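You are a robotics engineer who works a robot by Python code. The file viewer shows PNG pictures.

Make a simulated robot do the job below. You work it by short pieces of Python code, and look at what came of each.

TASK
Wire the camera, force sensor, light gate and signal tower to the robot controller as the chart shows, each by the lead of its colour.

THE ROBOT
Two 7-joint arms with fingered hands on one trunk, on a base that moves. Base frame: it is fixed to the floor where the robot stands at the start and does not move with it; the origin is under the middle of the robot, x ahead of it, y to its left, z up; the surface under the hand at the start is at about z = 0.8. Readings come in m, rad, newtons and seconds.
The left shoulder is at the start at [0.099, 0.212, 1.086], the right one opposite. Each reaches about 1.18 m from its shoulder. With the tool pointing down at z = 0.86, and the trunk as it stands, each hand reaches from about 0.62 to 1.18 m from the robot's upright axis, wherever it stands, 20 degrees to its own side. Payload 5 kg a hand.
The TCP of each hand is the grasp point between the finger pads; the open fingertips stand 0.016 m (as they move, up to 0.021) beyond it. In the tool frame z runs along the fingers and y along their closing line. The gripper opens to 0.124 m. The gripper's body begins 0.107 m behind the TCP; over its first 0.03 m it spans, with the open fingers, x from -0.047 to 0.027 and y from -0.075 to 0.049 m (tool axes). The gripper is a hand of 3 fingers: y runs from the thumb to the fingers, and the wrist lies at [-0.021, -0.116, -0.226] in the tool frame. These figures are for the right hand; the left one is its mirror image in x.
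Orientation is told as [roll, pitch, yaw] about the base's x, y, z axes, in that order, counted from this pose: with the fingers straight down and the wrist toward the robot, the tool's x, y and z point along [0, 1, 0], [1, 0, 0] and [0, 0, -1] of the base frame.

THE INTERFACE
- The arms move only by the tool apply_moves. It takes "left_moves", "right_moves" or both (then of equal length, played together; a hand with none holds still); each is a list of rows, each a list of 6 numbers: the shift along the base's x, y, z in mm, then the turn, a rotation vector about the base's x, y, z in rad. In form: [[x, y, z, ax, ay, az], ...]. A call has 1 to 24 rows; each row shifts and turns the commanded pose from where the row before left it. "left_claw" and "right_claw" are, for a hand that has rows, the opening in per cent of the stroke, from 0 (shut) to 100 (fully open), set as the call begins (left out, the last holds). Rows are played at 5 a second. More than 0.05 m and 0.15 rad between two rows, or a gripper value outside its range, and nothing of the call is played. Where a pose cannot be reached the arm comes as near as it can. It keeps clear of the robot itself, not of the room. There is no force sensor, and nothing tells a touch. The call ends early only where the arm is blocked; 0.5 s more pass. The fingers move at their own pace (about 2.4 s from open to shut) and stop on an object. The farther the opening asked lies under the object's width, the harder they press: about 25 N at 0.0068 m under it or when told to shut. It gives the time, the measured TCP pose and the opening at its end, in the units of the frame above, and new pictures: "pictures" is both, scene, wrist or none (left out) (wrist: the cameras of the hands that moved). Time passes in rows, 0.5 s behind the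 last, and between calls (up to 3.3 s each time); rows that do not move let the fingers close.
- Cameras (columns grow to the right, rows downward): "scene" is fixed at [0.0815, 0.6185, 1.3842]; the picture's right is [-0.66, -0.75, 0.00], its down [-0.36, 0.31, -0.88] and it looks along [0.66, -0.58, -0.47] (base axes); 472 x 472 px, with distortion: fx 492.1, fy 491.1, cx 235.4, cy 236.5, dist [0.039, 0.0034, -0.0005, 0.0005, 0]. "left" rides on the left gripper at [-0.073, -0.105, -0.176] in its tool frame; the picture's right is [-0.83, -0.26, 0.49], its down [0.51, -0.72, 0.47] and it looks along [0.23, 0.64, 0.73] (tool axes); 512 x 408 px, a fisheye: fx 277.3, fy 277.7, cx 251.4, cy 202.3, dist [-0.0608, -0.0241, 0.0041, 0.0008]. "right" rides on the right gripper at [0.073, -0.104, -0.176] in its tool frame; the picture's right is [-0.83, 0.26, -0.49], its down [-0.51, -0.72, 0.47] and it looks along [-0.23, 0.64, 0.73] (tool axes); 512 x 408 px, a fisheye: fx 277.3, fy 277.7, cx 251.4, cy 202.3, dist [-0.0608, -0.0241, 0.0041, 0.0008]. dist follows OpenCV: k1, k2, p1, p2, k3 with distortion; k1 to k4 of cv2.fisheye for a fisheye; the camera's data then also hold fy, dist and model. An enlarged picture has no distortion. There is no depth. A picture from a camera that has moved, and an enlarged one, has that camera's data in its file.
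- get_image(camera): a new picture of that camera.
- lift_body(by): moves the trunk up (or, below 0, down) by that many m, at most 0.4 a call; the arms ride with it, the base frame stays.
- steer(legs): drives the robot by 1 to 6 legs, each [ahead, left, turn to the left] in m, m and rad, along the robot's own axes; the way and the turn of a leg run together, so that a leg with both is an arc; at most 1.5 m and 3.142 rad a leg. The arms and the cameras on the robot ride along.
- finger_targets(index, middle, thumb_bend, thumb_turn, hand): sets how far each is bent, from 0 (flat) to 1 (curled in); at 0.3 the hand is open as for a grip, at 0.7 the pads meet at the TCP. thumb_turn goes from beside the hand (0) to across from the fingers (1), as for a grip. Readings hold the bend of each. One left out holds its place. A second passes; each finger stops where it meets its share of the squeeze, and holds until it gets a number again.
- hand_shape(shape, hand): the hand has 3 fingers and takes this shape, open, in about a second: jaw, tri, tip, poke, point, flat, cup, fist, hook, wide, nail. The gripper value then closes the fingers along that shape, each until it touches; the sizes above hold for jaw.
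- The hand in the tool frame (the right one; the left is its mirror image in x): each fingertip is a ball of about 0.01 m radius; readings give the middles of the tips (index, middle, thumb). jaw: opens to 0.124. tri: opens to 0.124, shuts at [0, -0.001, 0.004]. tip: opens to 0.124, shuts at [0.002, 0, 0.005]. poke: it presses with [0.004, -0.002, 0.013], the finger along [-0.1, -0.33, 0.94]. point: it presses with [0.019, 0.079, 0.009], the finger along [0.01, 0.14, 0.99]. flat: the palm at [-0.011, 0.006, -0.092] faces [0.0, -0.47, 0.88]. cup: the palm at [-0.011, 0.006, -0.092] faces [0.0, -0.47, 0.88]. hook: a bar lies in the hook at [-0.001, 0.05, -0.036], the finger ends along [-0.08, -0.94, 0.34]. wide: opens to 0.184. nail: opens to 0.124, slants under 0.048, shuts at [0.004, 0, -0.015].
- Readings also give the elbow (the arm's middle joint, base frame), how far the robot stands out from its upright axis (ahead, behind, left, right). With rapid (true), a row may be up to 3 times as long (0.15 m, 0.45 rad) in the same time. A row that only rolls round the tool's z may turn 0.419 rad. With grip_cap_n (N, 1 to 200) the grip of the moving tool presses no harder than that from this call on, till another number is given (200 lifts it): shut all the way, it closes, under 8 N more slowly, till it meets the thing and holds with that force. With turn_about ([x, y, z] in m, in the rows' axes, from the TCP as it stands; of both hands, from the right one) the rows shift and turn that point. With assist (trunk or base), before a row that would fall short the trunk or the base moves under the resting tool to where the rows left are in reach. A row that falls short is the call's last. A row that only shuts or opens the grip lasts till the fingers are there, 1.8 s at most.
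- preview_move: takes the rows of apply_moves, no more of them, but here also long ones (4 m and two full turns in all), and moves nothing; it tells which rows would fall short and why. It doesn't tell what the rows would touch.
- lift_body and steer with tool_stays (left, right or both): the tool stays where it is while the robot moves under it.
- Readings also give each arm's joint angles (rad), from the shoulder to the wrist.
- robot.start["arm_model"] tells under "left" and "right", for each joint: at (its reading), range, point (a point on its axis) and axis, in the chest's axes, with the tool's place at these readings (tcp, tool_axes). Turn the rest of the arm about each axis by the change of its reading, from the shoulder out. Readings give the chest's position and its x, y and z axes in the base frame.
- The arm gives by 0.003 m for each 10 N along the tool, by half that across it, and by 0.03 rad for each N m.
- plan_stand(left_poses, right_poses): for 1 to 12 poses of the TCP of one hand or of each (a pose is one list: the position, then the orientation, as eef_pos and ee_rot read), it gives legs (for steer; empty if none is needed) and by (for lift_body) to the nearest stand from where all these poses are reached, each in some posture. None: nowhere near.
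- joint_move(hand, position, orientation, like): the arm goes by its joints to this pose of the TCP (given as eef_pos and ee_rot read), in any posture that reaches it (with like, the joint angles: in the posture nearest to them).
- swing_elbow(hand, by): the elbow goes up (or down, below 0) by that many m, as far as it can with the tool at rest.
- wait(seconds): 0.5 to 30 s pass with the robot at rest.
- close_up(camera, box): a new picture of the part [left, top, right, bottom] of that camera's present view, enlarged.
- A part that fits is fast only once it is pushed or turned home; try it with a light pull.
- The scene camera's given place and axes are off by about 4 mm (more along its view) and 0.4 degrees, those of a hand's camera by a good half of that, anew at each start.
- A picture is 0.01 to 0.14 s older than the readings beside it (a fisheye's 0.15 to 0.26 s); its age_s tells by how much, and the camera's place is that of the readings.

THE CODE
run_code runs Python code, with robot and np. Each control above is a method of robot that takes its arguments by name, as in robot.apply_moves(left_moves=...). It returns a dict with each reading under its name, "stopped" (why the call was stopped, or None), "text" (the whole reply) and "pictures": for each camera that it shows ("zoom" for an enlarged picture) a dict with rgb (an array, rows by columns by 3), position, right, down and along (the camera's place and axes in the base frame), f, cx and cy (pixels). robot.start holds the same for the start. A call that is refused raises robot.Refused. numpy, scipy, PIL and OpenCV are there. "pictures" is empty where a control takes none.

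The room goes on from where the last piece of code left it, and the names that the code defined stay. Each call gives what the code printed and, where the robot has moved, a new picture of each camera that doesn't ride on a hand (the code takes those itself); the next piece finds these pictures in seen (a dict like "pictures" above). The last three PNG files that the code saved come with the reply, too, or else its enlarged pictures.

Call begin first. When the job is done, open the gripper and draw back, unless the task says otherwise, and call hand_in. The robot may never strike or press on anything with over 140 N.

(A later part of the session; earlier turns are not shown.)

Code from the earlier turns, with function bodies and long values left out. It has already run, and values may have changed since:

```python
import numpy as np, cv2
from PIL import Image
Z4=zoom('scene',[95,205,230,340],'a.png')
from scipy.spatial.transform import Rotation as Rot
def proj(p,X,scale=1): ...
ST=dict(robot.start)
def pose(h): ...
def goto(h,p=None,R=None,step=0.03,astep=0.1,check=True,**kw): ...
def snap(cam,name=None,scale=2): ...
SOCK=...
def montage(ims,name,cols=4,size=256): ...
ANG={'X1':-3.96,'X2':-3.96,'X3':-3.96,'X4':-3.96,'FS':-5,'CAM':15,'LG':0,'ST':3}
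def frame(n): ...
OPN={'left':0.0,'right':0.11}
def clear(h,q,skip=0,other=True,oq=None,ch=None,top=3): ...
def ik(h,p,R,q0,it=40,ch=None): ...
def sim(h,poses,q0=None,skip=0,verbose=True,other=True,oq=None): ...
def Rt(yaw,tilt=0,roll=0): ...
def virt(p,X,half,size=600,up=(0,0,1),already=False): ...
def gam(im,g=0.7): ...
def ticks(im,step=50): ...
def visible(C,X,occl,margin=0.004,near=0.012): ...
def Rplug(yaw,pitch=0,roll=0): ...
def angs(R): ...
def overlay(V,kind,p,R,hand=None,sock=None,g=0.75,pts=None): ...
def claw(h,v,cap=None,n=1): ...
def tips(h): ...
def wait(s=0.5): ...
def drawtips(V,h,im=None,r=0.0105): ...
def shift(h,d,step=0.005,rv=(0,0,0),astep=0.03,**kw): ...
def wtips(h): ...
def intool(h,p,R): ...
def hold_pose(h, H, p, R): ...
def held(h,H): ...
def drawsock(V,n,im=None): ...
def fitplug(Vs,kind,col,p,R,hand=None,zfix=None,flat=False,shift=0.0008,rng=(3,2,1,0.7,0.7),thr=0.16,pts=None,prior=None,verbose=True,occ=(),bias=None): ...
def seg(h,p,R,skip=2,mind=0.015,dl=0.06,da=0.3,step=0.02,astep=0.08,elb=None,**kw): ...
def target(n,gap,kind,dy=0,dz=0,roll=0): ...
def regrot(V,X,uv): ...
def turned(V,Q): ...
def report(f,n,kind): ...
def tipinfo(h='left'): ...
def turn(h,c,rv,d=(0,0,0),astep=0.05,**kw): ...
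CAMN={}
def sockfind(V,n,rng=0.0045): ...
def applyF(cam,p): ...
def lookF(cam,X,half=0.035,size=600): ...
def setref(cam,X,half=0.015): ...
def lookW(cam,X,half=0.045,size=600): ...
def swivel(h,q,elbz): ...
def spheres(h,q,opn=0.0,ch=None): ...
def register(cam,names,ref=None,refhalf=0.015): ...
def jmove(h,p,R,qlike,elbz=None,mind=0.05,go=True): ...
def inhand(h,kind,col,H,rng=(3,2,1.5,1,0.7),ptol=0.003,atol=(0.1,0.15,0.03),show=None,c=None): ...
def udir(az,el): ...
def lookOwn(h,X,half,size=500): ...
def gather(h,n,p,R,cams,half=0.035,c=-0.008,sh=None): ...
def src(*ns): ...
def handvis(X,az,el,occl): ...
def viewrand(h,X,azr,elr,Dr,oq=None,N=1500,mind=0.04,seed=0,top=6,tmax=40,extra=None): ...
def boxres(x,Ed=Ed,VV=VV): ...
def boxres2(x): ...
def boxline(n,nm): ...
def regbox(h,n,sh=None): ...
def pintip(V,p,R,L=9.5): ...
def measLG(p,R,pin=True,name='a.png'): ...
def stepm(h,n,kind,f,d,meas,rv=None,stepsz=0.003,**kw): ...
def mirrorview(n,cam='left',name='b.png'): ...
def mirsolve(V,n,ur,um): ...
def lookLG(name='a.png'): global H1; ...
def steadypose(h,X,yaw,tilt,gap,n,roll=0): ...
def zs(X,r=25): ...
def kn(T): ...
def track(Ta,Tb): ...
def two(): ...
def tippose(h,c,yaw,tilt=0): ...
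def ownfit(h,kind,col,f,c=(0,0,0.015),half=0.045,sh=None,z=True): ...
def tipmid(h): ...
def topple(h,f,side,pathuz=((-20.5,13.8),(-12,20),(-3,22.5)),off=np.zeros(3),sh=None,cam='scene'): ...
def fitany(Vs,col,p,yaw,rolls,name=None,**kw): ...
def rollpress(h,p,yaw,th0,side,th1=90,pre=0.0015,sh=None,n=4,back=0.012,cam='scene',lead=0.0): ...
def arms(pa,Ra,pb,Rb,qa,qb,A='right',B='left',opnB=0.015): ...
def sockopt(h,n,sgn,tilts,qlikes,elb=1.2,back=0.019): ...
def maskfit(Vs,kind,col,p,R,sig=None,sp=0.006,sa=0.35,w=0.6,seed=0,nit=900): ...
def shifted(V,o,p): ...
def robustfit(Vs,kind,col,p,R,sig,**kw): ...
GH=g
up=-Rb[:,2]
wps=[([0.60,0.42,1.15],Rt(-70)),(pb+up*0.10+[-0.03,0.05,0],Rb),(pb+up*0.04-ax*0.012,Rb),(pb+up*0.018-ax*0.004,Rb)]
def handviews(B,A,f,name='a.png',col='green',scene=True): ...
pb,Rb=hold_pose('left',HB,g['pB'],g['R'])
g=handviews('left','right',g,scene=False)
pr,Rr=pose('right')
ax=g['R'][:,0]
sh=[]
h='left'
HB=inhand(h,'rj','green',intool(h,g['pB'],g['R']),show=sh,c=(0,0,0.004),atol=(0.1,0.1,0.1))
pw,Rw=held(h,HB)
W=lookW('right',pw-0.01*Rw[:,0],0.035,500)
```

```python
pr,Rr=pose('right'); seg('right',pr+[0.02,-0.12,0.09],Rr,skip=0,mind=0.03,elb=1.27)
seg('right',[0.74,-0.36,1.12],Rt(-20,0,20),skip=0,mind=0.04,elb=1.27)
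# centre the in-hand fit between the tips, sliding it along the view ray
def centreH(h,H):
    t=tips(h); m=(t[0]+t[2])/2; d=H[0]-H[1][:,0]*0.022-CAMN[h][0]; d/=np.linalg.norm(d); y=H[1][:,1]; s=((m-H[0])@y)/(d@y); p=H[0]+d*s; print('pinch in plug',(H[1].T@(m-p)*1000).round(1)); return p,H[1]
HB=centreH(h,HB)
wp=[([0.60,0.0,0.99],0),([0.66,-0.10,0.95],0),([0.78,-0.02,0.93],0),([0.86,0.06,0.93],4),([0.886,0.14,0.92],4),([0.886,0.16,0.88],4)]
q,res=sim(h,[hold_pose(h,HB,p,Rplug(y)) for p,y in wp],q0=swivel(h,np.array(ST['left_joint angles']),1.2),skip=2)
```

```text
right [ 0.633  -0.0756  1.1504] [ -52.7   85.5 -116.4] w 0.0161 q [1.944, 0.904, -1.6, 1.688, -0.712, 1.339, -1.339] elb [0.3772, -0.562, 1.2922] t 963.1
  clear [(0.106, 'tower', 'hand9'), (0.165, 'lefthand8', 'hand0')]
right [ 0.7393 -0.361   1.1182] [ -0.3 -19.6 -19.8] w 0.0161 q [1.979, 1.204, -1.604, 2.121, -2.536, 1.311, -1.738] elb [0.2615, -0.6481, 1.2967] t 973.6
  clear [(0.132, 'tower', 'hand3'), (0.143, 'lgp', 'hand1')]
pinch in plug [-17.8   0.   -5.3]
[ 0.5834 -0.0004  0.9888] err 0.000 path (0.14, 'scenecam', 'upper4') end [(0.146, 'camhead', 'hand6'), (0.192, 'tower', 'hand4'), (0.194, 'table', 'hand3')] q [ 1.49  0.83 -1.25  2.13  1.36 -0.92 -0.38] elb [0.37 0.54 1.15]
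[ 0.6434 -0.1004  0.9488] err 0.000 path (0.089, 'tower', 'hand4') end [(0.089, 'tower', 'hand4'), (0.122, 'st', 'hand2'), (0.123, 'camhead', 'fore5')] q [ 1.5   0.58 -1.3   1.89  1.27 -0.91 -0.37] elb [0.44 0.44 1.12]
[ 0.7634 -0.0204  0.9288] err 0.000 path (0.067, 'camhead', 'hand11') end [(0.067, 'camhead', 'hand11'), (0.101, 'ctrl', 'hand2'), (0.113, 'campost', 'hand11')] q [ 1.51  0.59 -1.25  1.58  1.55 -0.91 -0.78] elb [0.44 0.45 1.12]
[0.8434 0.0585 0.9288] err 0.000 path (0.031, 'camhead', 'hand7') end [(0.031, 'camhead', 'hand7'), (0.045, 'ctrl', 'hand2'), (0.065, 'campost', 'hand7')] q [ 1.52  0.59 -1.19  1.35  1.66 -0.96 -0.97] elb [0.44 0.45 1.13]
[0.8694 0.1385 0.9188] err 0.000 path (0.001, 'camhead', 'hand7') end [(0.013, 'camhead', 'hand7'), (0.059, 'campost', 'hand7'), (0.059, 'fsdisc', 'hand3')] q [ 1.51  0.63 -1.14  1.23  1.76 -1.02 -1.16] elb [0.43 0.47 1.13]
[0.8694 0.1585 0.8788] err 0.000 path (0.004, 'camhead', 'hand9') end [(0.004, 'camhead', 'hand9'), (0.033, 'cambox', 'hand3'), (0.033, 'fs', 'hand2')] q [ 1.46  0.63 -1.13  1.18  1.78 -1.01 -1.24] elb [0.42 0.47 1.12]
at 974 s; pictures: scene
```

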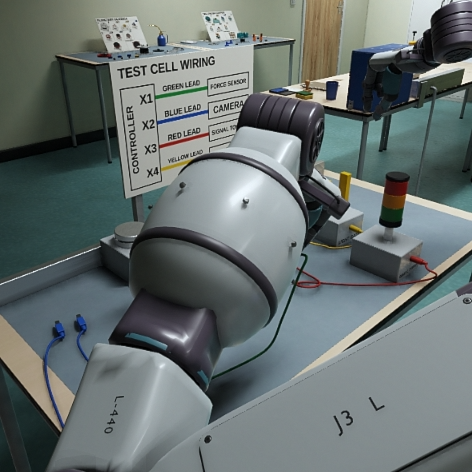

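```python
for p,y in wp[:2]: seg(h,*hold_pose(h,HB,p,Rplug(y)),skip=2,mind=0.03,step=0.015,elb=1.2); tipinfo(h)
wait(0.5); snap('right','b.png'); snap('left','c.png')
pw,Rw=held(h,HB); Vs=[lookOwn(h,pw-0.012*Rw[:,0],0.035),lookW('right',pw-0.008*Rw[:,0],0.035,500),lookF('scene',pw-0.008*Rw[:,0],0.035,500)]
montage([drawtips(V,h,overlay(V,'rj',pw,Rw),r=0.01) for V in Vs],'a.png',3,550)
```

```text
left [0.585  0.0012 0.9895] [ 11.7  -6.5 -87.6] w 0.0112 q [1.602, 0.848, -1.388, 2.124, 1.382, -0.841, -0.354] elb [0.3795, 0.5472, 1.1849] t 980.5
  clear [(0.145, 'camhead', 'hand6'), (0.192, 'tower', 'hand4')]
t 980.5 w 0.0112 [-0.0044  0.0124  0.0046] [-0.0008 -0.0158  0.0033] d 28.5
left [ 0.6423 -0.1016  0.948 ] [ 11.2  -6.7 -87.7] w 0.0112 q [1.583, 0.59, -1.417, 1.883, 1.309, -0.827, -0.335] elb [0.4462, 0.4497, 1.1512] t 983.8
  clear [(0.087, 'tower', 'hand4'), (0.12, 'st', 'hand2')]
t 983.8 w 0.0112 [-0.0044  0.0124  0.0046] [-0.0022 -0.0156  0.0038] d 28.1
at 984 s; pictures: scene, b.png, c.png, a.png
```

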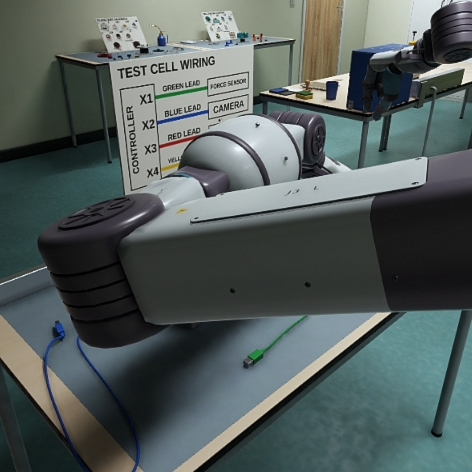

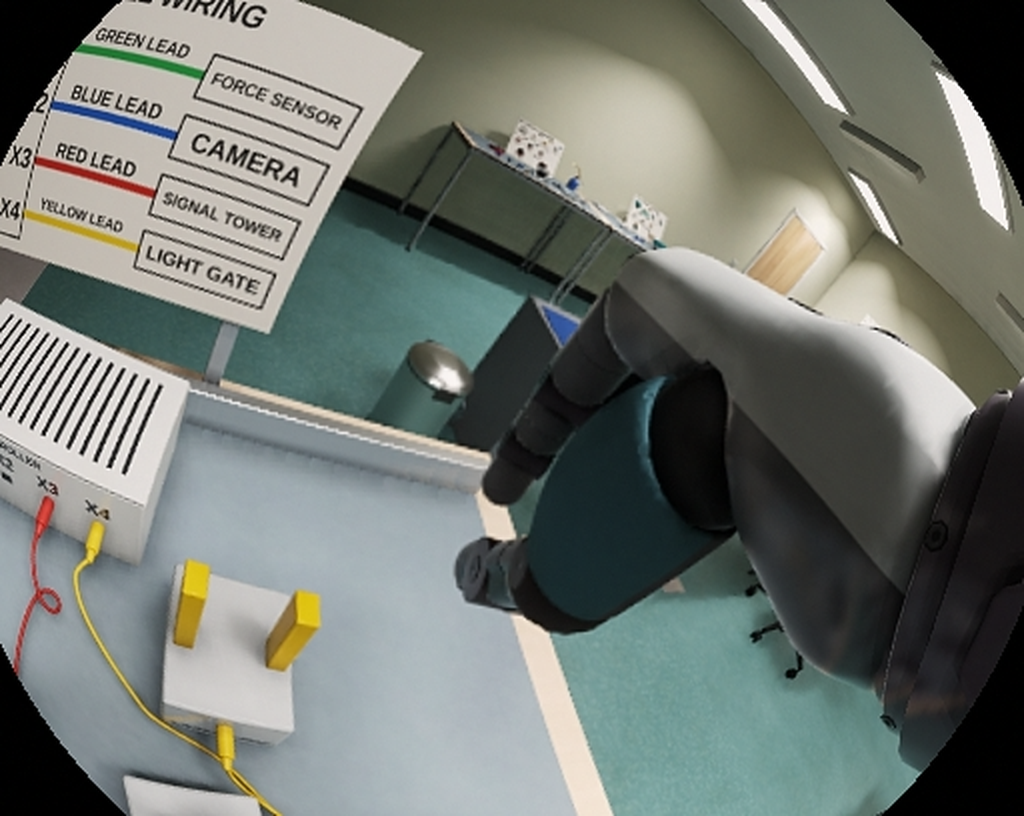

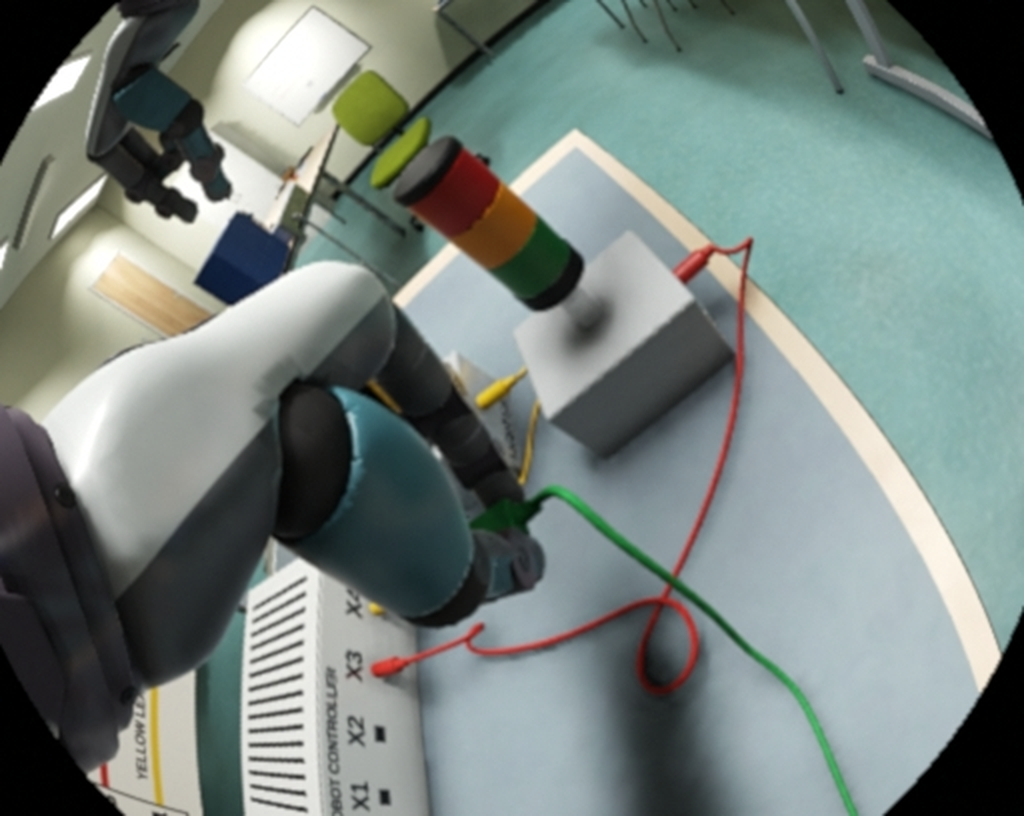

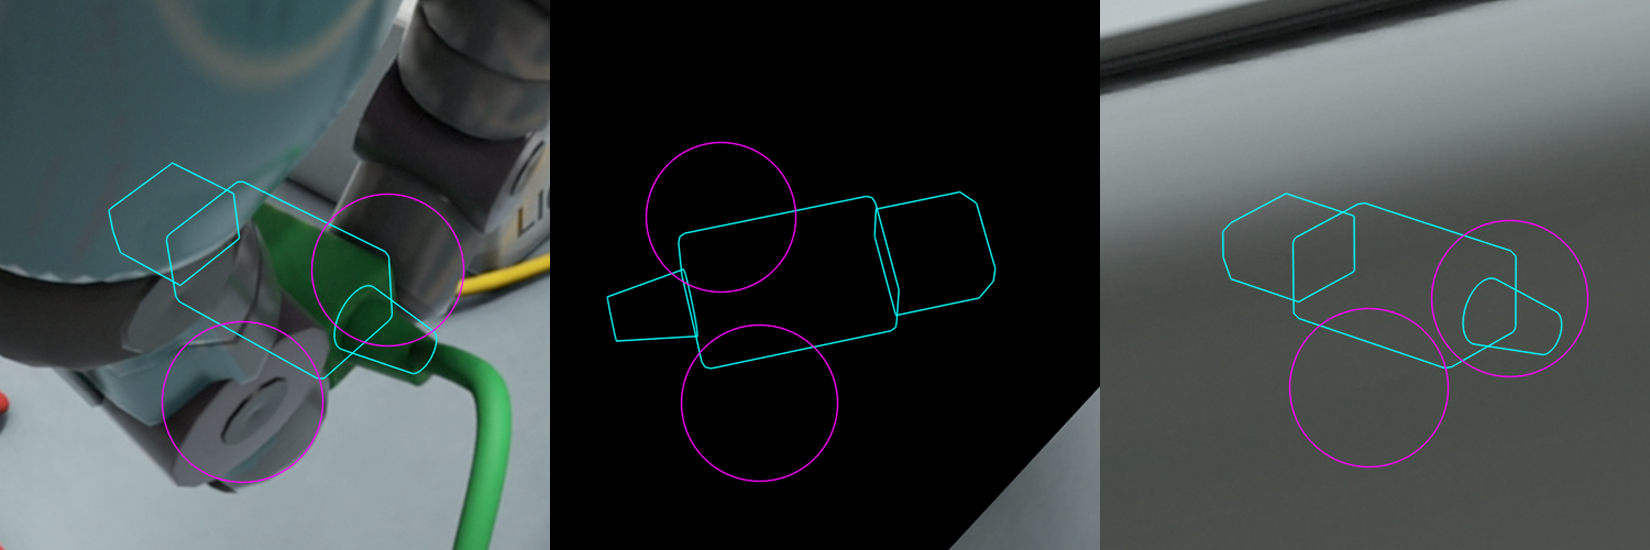

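```python
seg(h,*hold_pose(h,HB,[0.78,-0.02,0.935],Rplug(0)),skip=2,mind=0.03,step=0.015,elb=1.2)
seg(h,*hold_pose(h,HB,[0.862,0.06,0.935],Rplug(4,-5)),skip=2,mind=0.02,step=0.012,elb=1.2); tipinfo(h)
X=np.array(SOCK['FS']); pJ,RJ=hold_pose(h,HB,*target('FS',0.002,'rj')); qJ,e=ik(h,pJ,RJ,ST['left_joint angles']); print(clear(h,qJ,2,False))
Cr,rr,_=spheres(h,qJ,0.002)
for az in (-94,-98,-102,-106,-115): print(az,[(round(handvis(X+[-0.004,0,0],az,el,(Cr,rr))*1000),round(visible(X+udir(az,el)*0.35,X+[-0.004,0,0],None,near=0.06)*1000)) for el in (15,20,25,30,40,50,60)])
cv=viewrand('right',X,(-101,-97),(22,30),(0.26,0.42),oq=qJ,mind=0.04,tmax=25)
```

```text
left [ 0.7633 -0.0215  0.9351] [ 11.8  -6.9 -87.7] w 0.0112 q [1.576, 0.606, -1.351, 1.578, 1.607, -0.848, -0.778] elb [0.4419, 0.4549, 1.1542] t 988.5
  clear [(0.072, 'camhead', 'hand11'), (0.104, 'ctrl', 'hand2')]
left [0.8452 0.0576 0.933 ] [  6.4  -6.5 -83.2] w 0.0112 q [1.602, 0.572, -1.295, 1.276, 1.805, -0.983, -0.988] elb [0.4537, 0.4426, 1.1609] t 991.4
  clear [(0.036, 'camhead', 'hand7'), (0.05, 'ctrl', 'hand2')]
t 991.4 w 0.0112 [-0.0044  0.0124  0.0046] [-0.0022 -0.0156  0.0038] d 28.1
[(0.007, 'camhead', 'hand9'), (0.015, 'fs', 'hand2'), (0.023, 'cambox', 'hand2')]
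-94 [(14, -15), (13, -4), (11, 7), (11, 10), (9, 15), (4, 22), (5, 28)]
-98 [(12, -12), (10, -4), (9, 7), (8, 12), (6, 16), (2, 23), (3, 28)]
-102 [(9, -3), (8, -3), (6, 7), (6, 15), (4, 18), (-1, 24), (2, 29)]
-106 [(7, 6), (5, 6), (3, 9), (3, 18), (2, 20), (-3, 25), (0, 29)]
-115 [(2, 26), (-1, 26), (-3, 25), (-3, 25), (-2, 26), (-9, 28), (-3, 31)]
2.15 az -98 el 28 D 0.28 [0.975 0.104 0.982] [-52. -30. 118.] (0.041, 'chart', 'hand1') [ 1.8   0.2  -1.97  0.66 -2.76 -0.94 -2.69]
2.19 az -98 el 28 D 0.30 [0.959 0.098 0.981] [-47. -32. 120.] (0.049, 'lefthand9', 'hand2') [ 1.82  0.18 -2.04  0.61 -2.76 -1.05 -2.61]
2.27 az -101 el 28 D 0.30 [0.979 0.074 1.009] [-39. -50. 106.] (0.044, 'chart', 'hand1') [ 1.73  0.25 -1.78  0.63 -2.75 -0.99 -2.43]
2.29 az -100 el 29 D 0.27 [0.967 0.115 0.981] [-30. -49. 105.] (0.048, 'ctrl', 'hand13') [ 1.69  0.05 -1.81  0.28 -2.84 -1.2  -2.25]
2.31 az -99 el 26 D 0.30 [0.956 0.084 0.982] [-53. -27. 122.] (0.045, 'ctrl', 'hand13') [ 1.83  0.27 -1.98  0.77 -2.8  -0.93 -2.75]
2.32 az -101 el 29 D 0.33 [0.976 0.055 1.017] [-43. -43. 107.] (0.046, 'chart', 'hand1') [ 1.79  0.33 -1.86  0.77 -2.72 -0.89 -2.53]
at 991 s; pictures: scene
```

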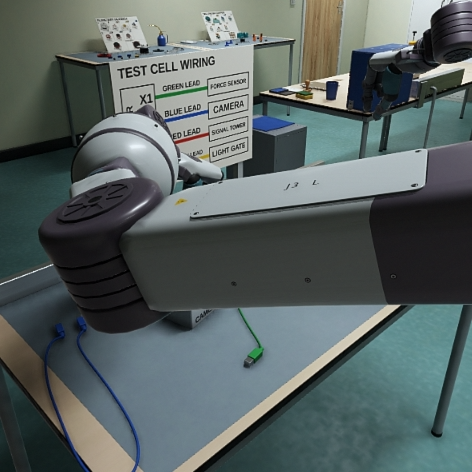

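```python
seg(h,*hold_pose(h,HB,[0.89,0.12,0.925],Rplug(4,-9)),skip=2,mind=0.015,step=0.01)
seg(h,*hold_pose(h,HB,[0.889,0.16,0.90],Rplug(4,-8)),skip=2,mind=0.012,step=0.01); tipinfo(h)
cv=viewrand('right',X,(-101,-97),(23,30),(0.33,0.42),oq=qJ,mind=0.055,tmax=25,seed=1)
```

```text
OFF by [-0.1  2.8  1.9]
left [0.8734 0.1213 0.9283] [  2.8  -6.5 -82.4] w 0.0112 q [1.595, 0.555, -1.234, 1.084, 1.885, -1.115, -1.131] elb [0.4578, 0.4345, 1.159] t 993.7
  clear [(0.027, 'camhead', 'hand7'), (0.06, 'fsdisc', 'hand3')]
left [0.8724 0.1565 0.9025] [  3.1  -6.2 -83. ] w 0.0112 q [1.564, 0.579, -1.23, 1.045, 1.908, -1.122, -1.22] elb [0.4502, 0.4445, 1.1514] t 995.2
  clear [(0.032, 'camhead', 'hand9'), (0.041, 'fsdisc', 'hand2')]
t 995.2 w 0.0112 [-0.0044  0.0124  0.0046] [-0.0022 -0.0156  0.0038] d 28.1
2.53 az -99 el 29 D 0.34 [0.939 0.07  1.031] [-51. -37. 126.] (0.072, 'chart', 'fore7') [ 1.81  0.29 -1.88  0.71 -2.84 -1.12 -2.59]
2.53 az -99 el 28 D 0.34 [0.927 0.066 1.044] [-61. -35. 134.] (0.067, 'ctrl', 'hand13') [ 1.79  0.33 -1.83  0.77 -2.83 -1.15 -2.74]
2.54 az -98 el 25 D 0.35 [0.944 0.046 0.987] [-56. -18. 126.] (0.061, 'ctrl', 'hand13') [ 1.9   0.34 -2.06  0.89 -2.83 -0.91 -2.86]
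2.55 az -100 el 29 D 0.40 [0.784 0.017 0.993] [-59.  12. 168.] (0.067, 'tower', 'fore3') [ 1.6   0.53 -1.29  1.25 -0.88  1.36  0.3 ]
2.55 az -98 el 28 D 0.36 [0.937 0.05  0.992] [-44. -29. 122.] (0.069, 'lefthand9', 'hand2') [ 1.88  0.28 -2.09  0.73 -2.82 -1.08 -2.58]
2.55 az -97 el 28 D 0.40 [0.807 0.014 0.984] [-59.  10. 166.] (0.06, 'tower', 'fore3') [ 1.6   0.49 -1.29  1.14 -0.86  1.4   0.28]
at 995 s; pictures: scene
```

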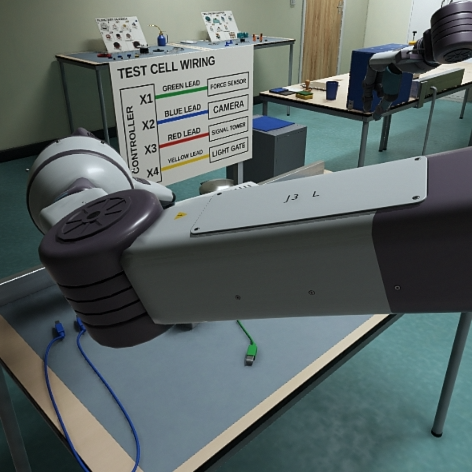

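```python
def toview(h,c,off,elb=None,mind=0.04):
    cost,pV,RV,D,cl,qV,az,el=c; off=np.array(off)
    if not jmove(h,pV+off,RV,qV,elbz=elb,mind=mind): raise RuntimeError('no jmove')
    seg(h,pV,RV,skip=0,mind=mind*0.8,elb=elb); wait(0.5)
toview('right',cv[3],[-0.02,-0.12,0.14],elb=1.2)
R1=snap('right','b.png'); sh=register('right',['FS']); montage(sh+[gam(lookF('right',X+[-0.03,0,0.05],0.1,600)['rgb'])],'a.png',2,700); tipinfo('left')
```

```text
err 0.0000 [ 1.65  0.71 -1.08  1.37 -0.86  1.58  0.43] worst (0.096, 'lgp', 'hand0') range [ 0.7403 -0.3611  1.0848] [ 0.7825 -0.1026  1.1329]
right [ 0.7644 -0.1025  1.1349] [-58.7  11.5 168. ] w 0.0161 q [1.648, 0.709, -1.075, 1.365, -0.86, 1.581, 0.443] elb [0.429, -0.5, 1.1956] t 998.7
right [0.7851 0.0183 0.9915] [-59.   11.9 168.2] w 0.0161 q [1.66, 0.545, -1.389, 1.243, -0.801, 1.328, 0.253] elb [0.4662, -0.4273, 1.1801] t 1004.1
  clear [(0.075, 'tower', 'fore4'), (0.084, 'lgp', 'hand13')]
 reg right FS [ 0.57 -0.05] score 0.71
t 1004.6 w 0.0111 [-0.0044  0.0124  0.0046] [-0.0022 -0.0156  0.0038] d 28.1
at 1005 s; pictures: scene, b.png, a.png
```

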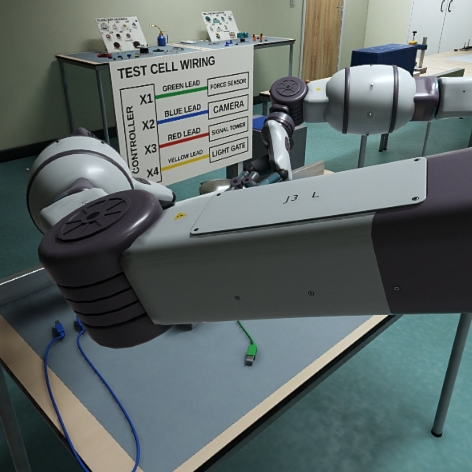

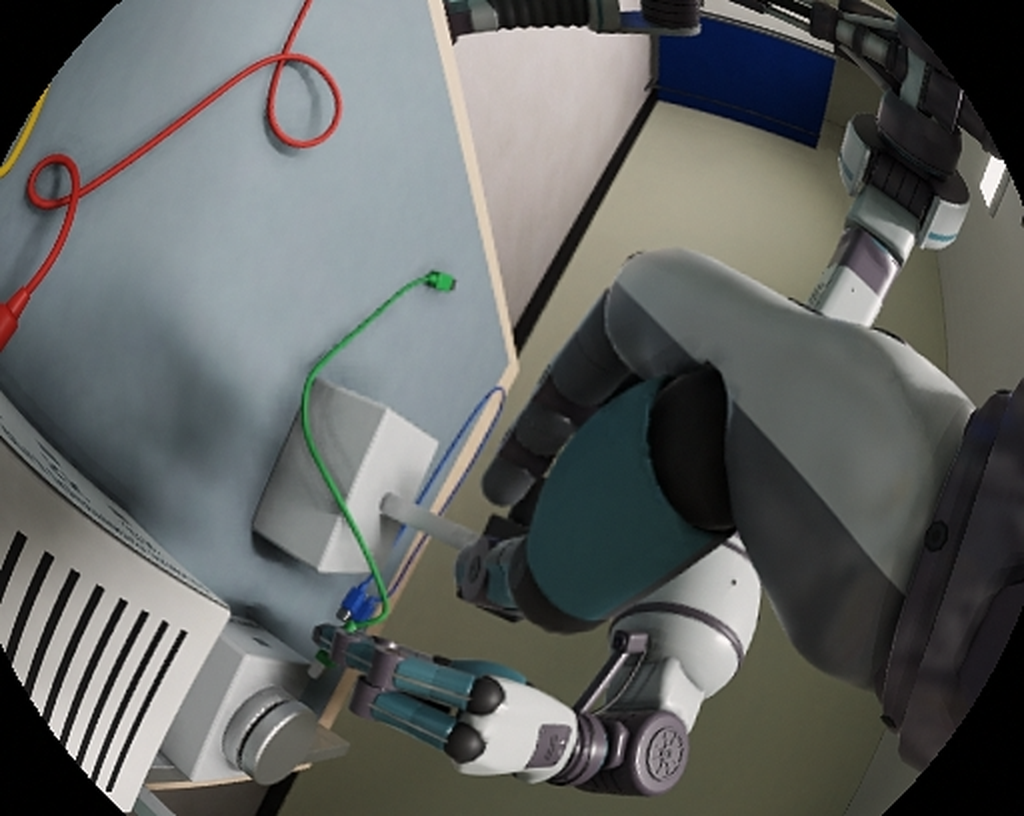

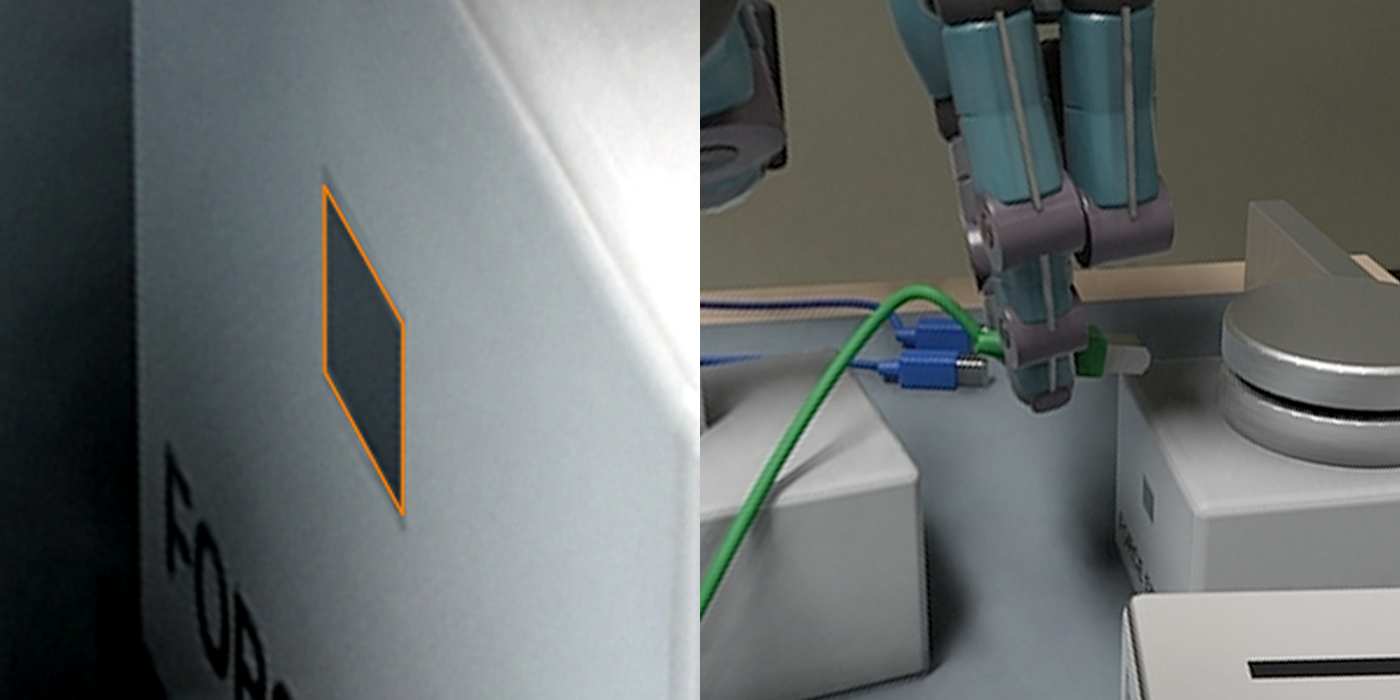

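```python
ANG['FS']=4.3; setref('right',np.array(SOCK['FS'])+frame('FS')@[0.004,-0.046,0.022],0.012); COL='green'
def measRJ(h,n,col,p,R,cams,sig,name='a.png',robust=False,half=0.035,pts=None,extra=None):
    Ws=gather(h,n,p,R,cams,half=half,c=-0.006)
    if robust: g=robustfit(Ws,'rj',col,p,R,sig,sp=0.003,sa=0.1)
    else: g=fitplug(Ws,'rj',col,p,R,shift=np.repeat(sig,2),rng=(2.5,2,1.5,1,0.7),prior=(0.004,0.08),pts=pts)
    g['e'],g['a']=report(g,n,'rj'); g['Ws']=Ws
    montage([ticks(drawsock(V,n,im)) for V,im in zip(Ws,g['ims'])]+(extra or []),name,len(Ws)+len(extra or []),600); return g
CAMS=['right','left']; SIG=[0.00015,0.0015]; OWNREF=None
pw,Rw=held(h,HB); f=measRJ(h,'FS','green',pw,Rw,CAMS,SIG,robust=True); print(pw,angs(Rw)); Hn=intool(h,f['p'],f['R']); w=wtips(h); print('pinch in plug',(f['R'].T@((w[0]+w[2])/2-f['p'])*1000).round(1),'tilt',np.degrees(np.arctan2(Hn[1][2,0],Hn[1][0,0])))
```

```text
drift right [ 0. -0.] 0.98
maskfit [0.8876 0.1556 0.8957] [ 3.9 -9.2 -8.5] [[0.0, 0.0], [1.0, 0.3]] -10.2
fit [0.8877 0.1563 0.8955] [ 4.9 -8.8 -4.3] n [63, 53] med 0.07 offs [[-0.0, -0.0], [-0.4, 0.2]] bias [ 0.05 -0.02]
tip rel socket [ahead,left,up] mm [-3.54 -2.93 49.06] yaw,pitch,roll [ 0.6 -8.8 -4.3]
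[0.8891 0.1586 0.8996] [ 3.7 -8.3  0.3]
pinch in plug [-18.1   3.3  -1.8] tilt 12.181806988144533
at 1005 s; pictures: a.png
```

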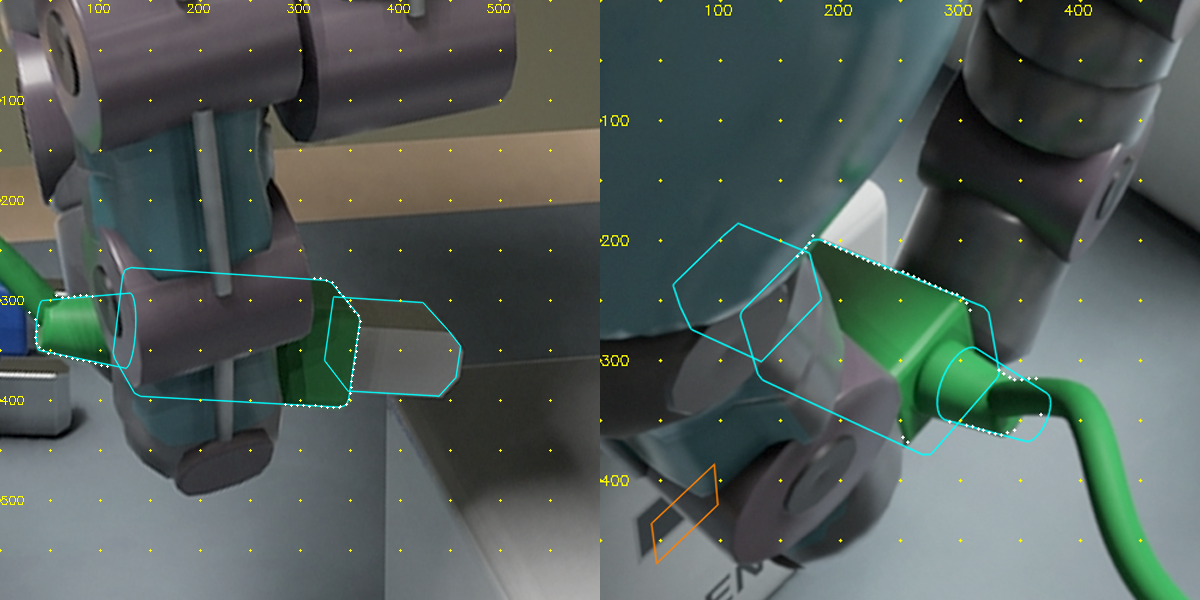

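```python
def rectface(V,n,res=0.0001,L=(-0.05,0.05),U=(-0.045,0.027)):
    F=frame(n); ls=np.arange(L[1],L[0],-res); us=np.arange(U[1],U[0],-res); LL,UU=np.meshgrid(ls,us)
    P=np.array(SOCK[n])+LL[...,None]*F[:,1]+UU[...,None]*F[:,2]; uv=proj(V,P.reshape(-1,3)).reshape(LL.shape+(2,)).astype(np.float32)
    return cv2.remap(V['rgb'],uv[...,0],uv[...,1],cv2.INTER_LINEAR)
Xf=np.array(SOCK['FS'])+[0,0,-0.012]
Vo=lookOwn(h,Xf,0.055,900); Vz=virt(applyF('scene',Z4),Xf,0.06,900,already=True); Vr=lookF('right',Xf,0.05,900)
montage([Vo['rgb'],Vz['rgb']],'a.png',2,700)
Image.fromarray(np.hstack([cv2.resize(rectface(V,'FS'),None,fx=0.6,fy=0.6) for V in (Vo,Vz,Vr)])).save('b.png')
```

```text
at 1005 s; pictures: a.png, b.png
```

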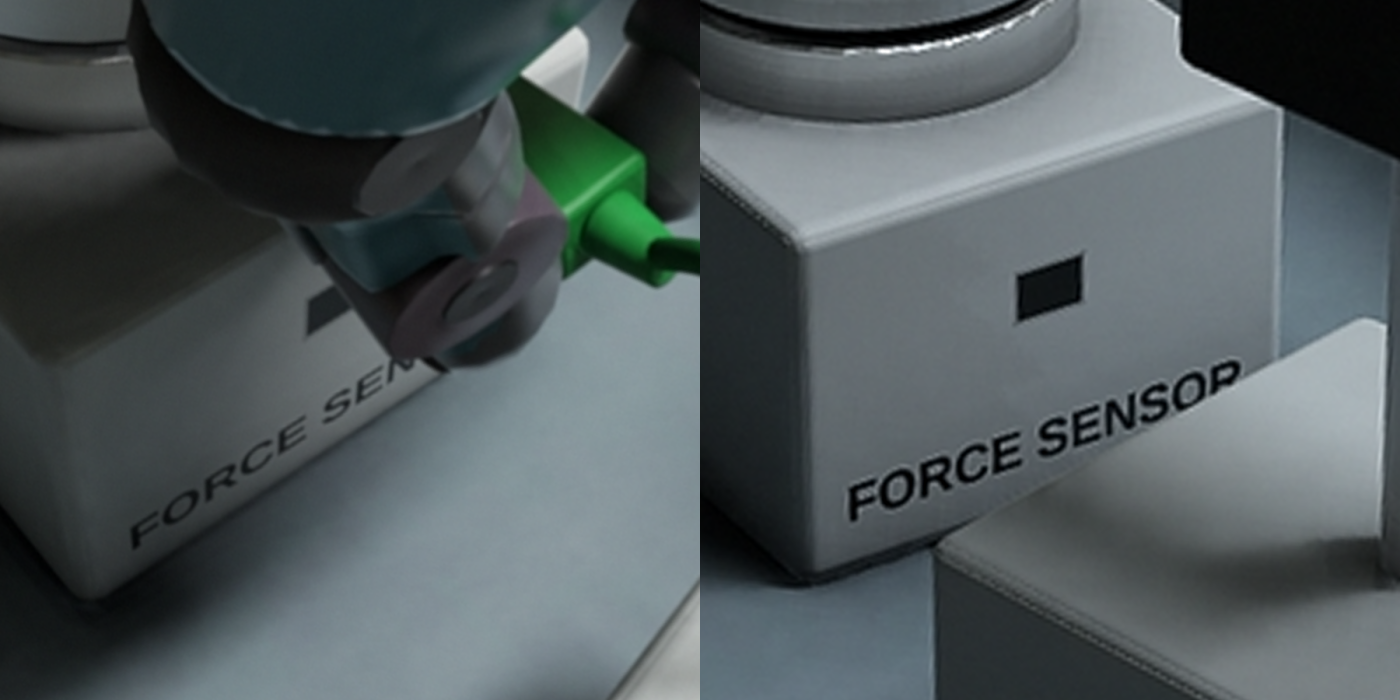

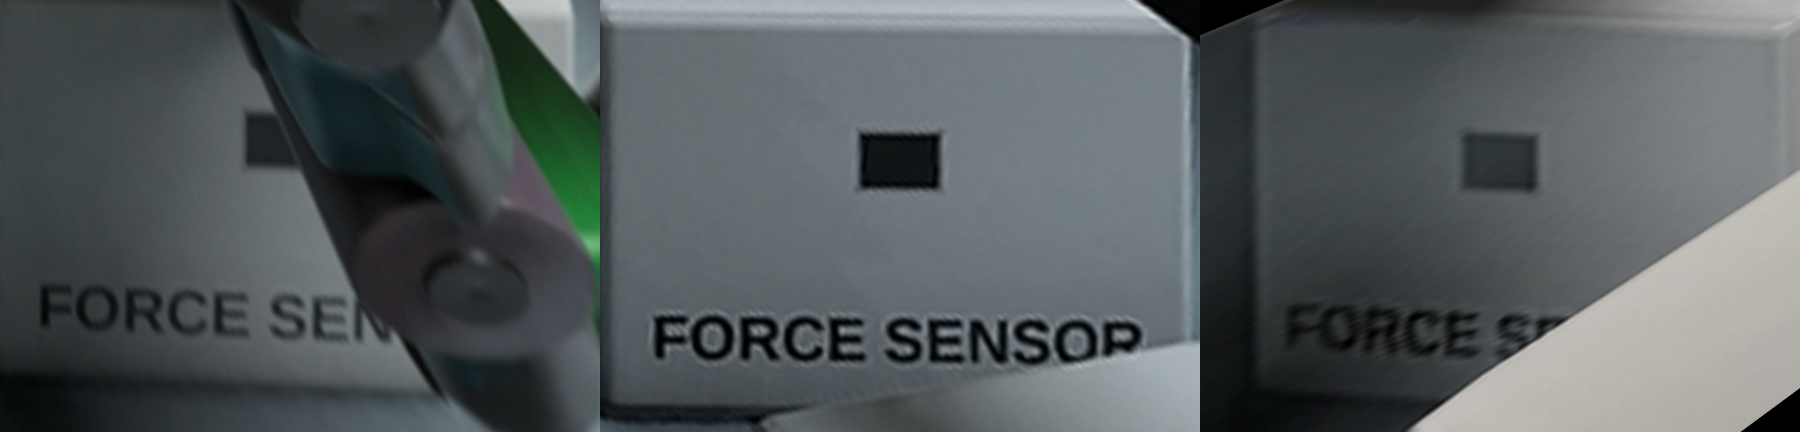

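```python
def hp(im,s=25): 
    g=np.log(im.astype(np.float32).mean(2)+8); return (cv2.GaussianBlur(g,(0,0),2.5)-cv2.GaussianBlur(g,(0,0),s)).astype(np.float32)
def fmatch(ref,im,l0,l1,u0,u1,rng=60):
    """patch given in face mm (left from l0 down to l1, up from u0 down to u1); returns where it is seen minus where it is (left, up)"""
    c0,c1=int((50-l0)*10),int((50-l1)*10); r0,r1=int((27-u0)*10),int((27-u1)*10); T=ref[r0:r1,c0:c1]; P=cv2.copyMakeBorder(im,rng,rng,rng,rng,cv2.BORDER_CONSTANT,value=0)
    r=cv2.matchTemplate(P[r0:r1+2*rng,c0:c1+2*rng],T,cv2.TM_CCOEFF_NORMED); _,s,_,l=cv2.minMaxLoc(r); return -(np.array(l)-rng)/10.,s
def baseslope(V,n,l0,l1):
    g=hp(rectface(V,n))[480:680,int((50-l0)*10):int((50-l1)*10)]; best=[]
    for a in np.arange(-5,5,0.1):
        M=np.float32([[1,0,0],[np.tan(np.radians(a)),1,-np.tan(np.radians(a))*g.shape[1]/2]]); w=cv2.warpAffine(g,M,g.shape[::-1],borderMode=cv2.BORDER_REPLICATE); best.append((np.diff(w.mean(1)).std(),a))
    return round(max(best)[1],1)
for a in (4.3,3.3,2.3,1.3):
    ANG['FS']=a; print(a,[baseslope(V,'FS',42,l1) for V,l1 in ((Vo,-8),(Vz,-12),(Vr,6))])
```

```text
4.3 [np.float64(-2.4), np.float64(-0.7), np.float64(-3.0)]
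3.3 [np.float64(-0.5), np.float64(-0.0), np.float64(-0.4)]
2.3 [np.float64(1.5), np.float64(0.7), np.float64(2.2)]
1.3 [np.float64(3.4), np.float64(1.5), np.float64(4.6)]
at 1005 s; pictures: none, as the robot has not moved
```

```python
ANG['FS']=3.15
def mkref(n,V):
    Vs_=virt(V['src'],SOCK[n],0.015,300,already=True); uv,sc,off=sockfind(Vs_,n); Q=regrot(Vs_,SOCK[n],uv); print('ref',off.round(2),'%.2f'%sc); return hp(rectface(turned(V,Q),n))
FREF={'FS':mkref('FS',Vz)}; FPATCH={'FS':[(42,24,-23,-36),(26,4,-23,-36),(4,-14,-23,-36)]}
def facereg(h,n,c=None,half=0.04,V=None,verbose=True,thr=0.6,patches=None):
    """shift of the hand camera that puts the face's label where it belongs"""
    F=frame(n); S=np.array(SOCK[n]); patches=patches or FPATCH[n]; cc=np.mean([[(p[0]+p[1])/2,(p[2]+p[3])/2] for p in patches],0)
    V=V or lookOwn(h,S+F@[0,cc[0]/1000,cc[1]/1000],half,700); im=hp(rectface(V,n)); ds=[]; log=[]
    for p in patches:
        d,s=fmatch(FREF[n],im,*p); X0=S+F@[0,(p[0]+p[1])/2000,(p[2]+p[3])/2000]; r=X0-V['position']; r/=np.linalg.norm(r); e=-(F@[0,d[0],d[1]])/1000; e-=r*(e@r); log.append((d.tolist(),round(s,2)))
        if s>thr: ds.append(e)
    if verbose: print(' facereg',log,None if not ds else (np.mean(ds,0)*1000).round(2))
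    return np.mean(ds,0) if ds else None
def measF(p,R,h='left',n='FS',col='green',view=('right',),name='a.png',robust=False,half=0.035,pts=None,sown=0.0003):
    Ws=gather(h,n,p,R,list(view),half=half,c=-0.004); e=facereg(h,n); W=lookOwn(h,p-0.018*R[:,0],0.03,600)
    if e is not None: W['position']=W['position']+e
    Ws.append(W); sig=[0.00015]*len(view)+[sown if e is not None else 0.002]
    g=robustfit(Ws,'rj',col,p,R,sig,sp=0.003,sa=0.1) if robust else fitplug(Ws,'rj',col,p,R,shift=np.repeat(sig,2),rng=(2.5,2,1.5,1,0.7),prior=(0.004,0.08),pts=pts)
    g['e'],g['a']=report(g,n,'rj'); g['Ws']=Ws; montage([ticks(drawsock(V,n,im)) for V,im in zip(Ws,g['ims'])],name,len(Ws),700); return g
f=measF(f['p'],f['R'],robust=True)
```

```text
ref [-0.07 -0.11] 0.94
 drift right [-0.  0.] 0.98
 facereg [([2.5, 4.4], 0.97), ([2.6, 4.3], 0.97), ([2.8, 4.1], 0.88)] [-1.81 -1.24 -0.49]
maskfit [0.8874 0.1534 0.8954] [ -0.5  -9.3 -18.5] [[0.0, -0.0], [0.1, 0.0]] -12.3
fit [0.8877 0.1561 0.8955] [ 4.5 -8.6 -4.3] n [63, 67] med 0.11 offs [[0.0, -0.0], [0.0, 0.0]] bias [0.04 0.08]
tip rel socket [ahead,left,up] mm [-3.5  -3.3  49.08] yaw,pitch,roll [ 1.3 -8.6 -4.3]
at 1005 s; pictures: a.png
```

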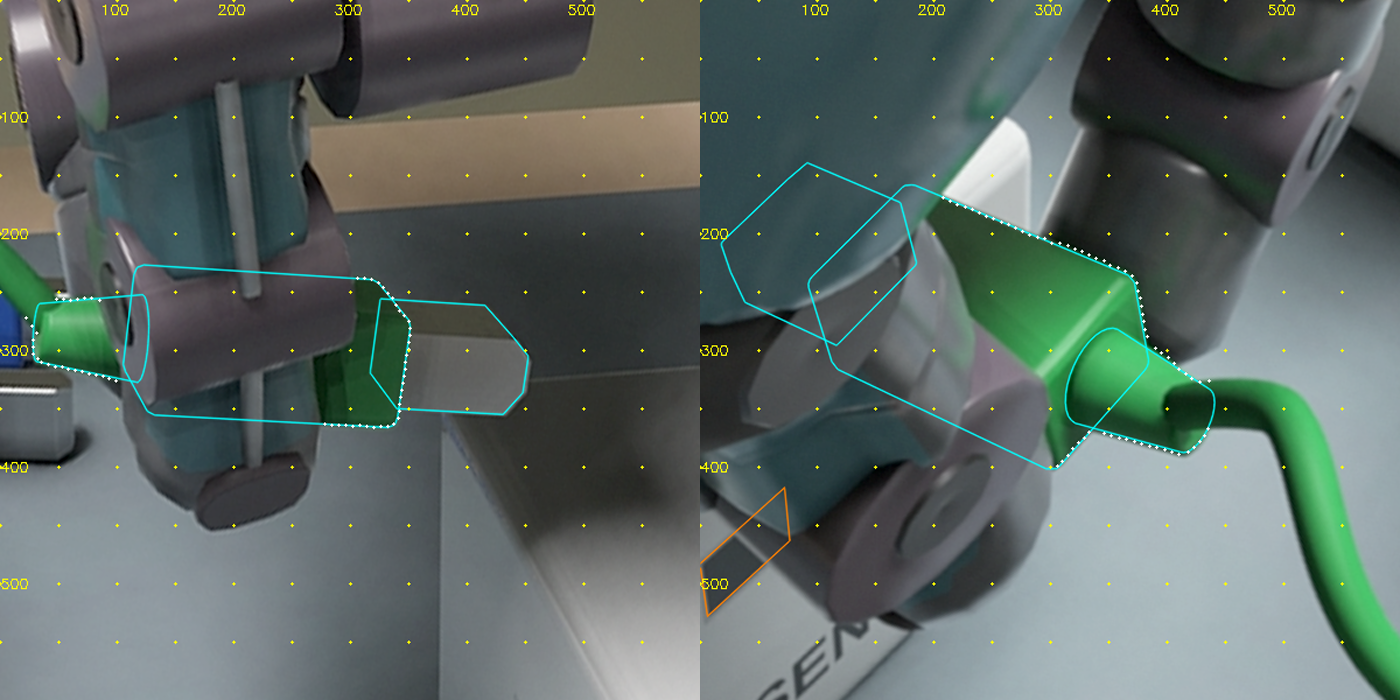

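```python
def stepF(f,d,rv=None,h='left',n='FS',stepsz=0.004,**kw):
    F=frame(n); dw=F@np.array(d)/1000; p,R=f['p'],f['R']
    if rv is not None:
        tip=p+R[:,0]*0.013; rw=F@np.radians(rv); turn(h,tip,rw,dw); Q=Rot.from_rotvec(rw).as_matrix(); p=tip+Q@(p-tip); R=Q@R
    elif np.any(d): shift(h,dw,step=stepsz)
    g=measF(p+dw,R,h=h,n=n,**kw); print('   clear',clear(h,ST[h+'_joint angles'],2,top=2)); return g
f=stepF(f,[1,3,-22],rv=[3,-2,-1],name='b.png')
f=stepF(f,[-2-f['e'][0],-f['e'][1],-f['e'][2]+3],rv=[-f['a'][2]*0.8,f['a'][1]+3,-f['a'][0]])
```

```text
drift right [-0.1   0.09] 0.93
 facereg [([2.4, 6.0], 0.92), ([2.4, 6.0], 0.92), ([-0.2, -2.8], 0.24)] [-2.61 -0.81 -1.24]
fit [0.8884 0.1588 0.8733] [ 4.1 -6.7 -1. ] n [63, 67] med 0.07 offs [[0.1, -0.0], [0.2, 0.2]] bias [0.  0.1]
tip rel socket [ahead,left,up] mm [-2.61 -0.76 27.33] yaw,pitch,roll [ 1.  -6.7 -1. ]
   clear [(0.022, 'camhead', 'hand9'), (0.027, 'fs', 'hand2')]
 drift right [-0.07 -0.07] 0.85
 facereg [([3.2, 5.4], 0.98), ([3.3, 5.3], 0.72), ([6.0, 3.3], 0.18)] [-2.7  -1.62 -1.26]
fit [0.8888 0.1608 0.8486] [ 3.4 -3.8 -0.5] n [68, 65] med 0.06 offs [[0.1, -0.0], [0.3, 0.2]] bias [-0.    0.08]
tip rel socket [ahead,left,up] mm [-2.02  1.06  3.24] yaw,pitch,roll [ 0.2 -3.8 -0.5]
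   clear [(0.014, 'camhead', 'hand9'), (0.014, 'fs', 'hand2')]
at 1009 s; pictures: scene, b.png, a.png
```

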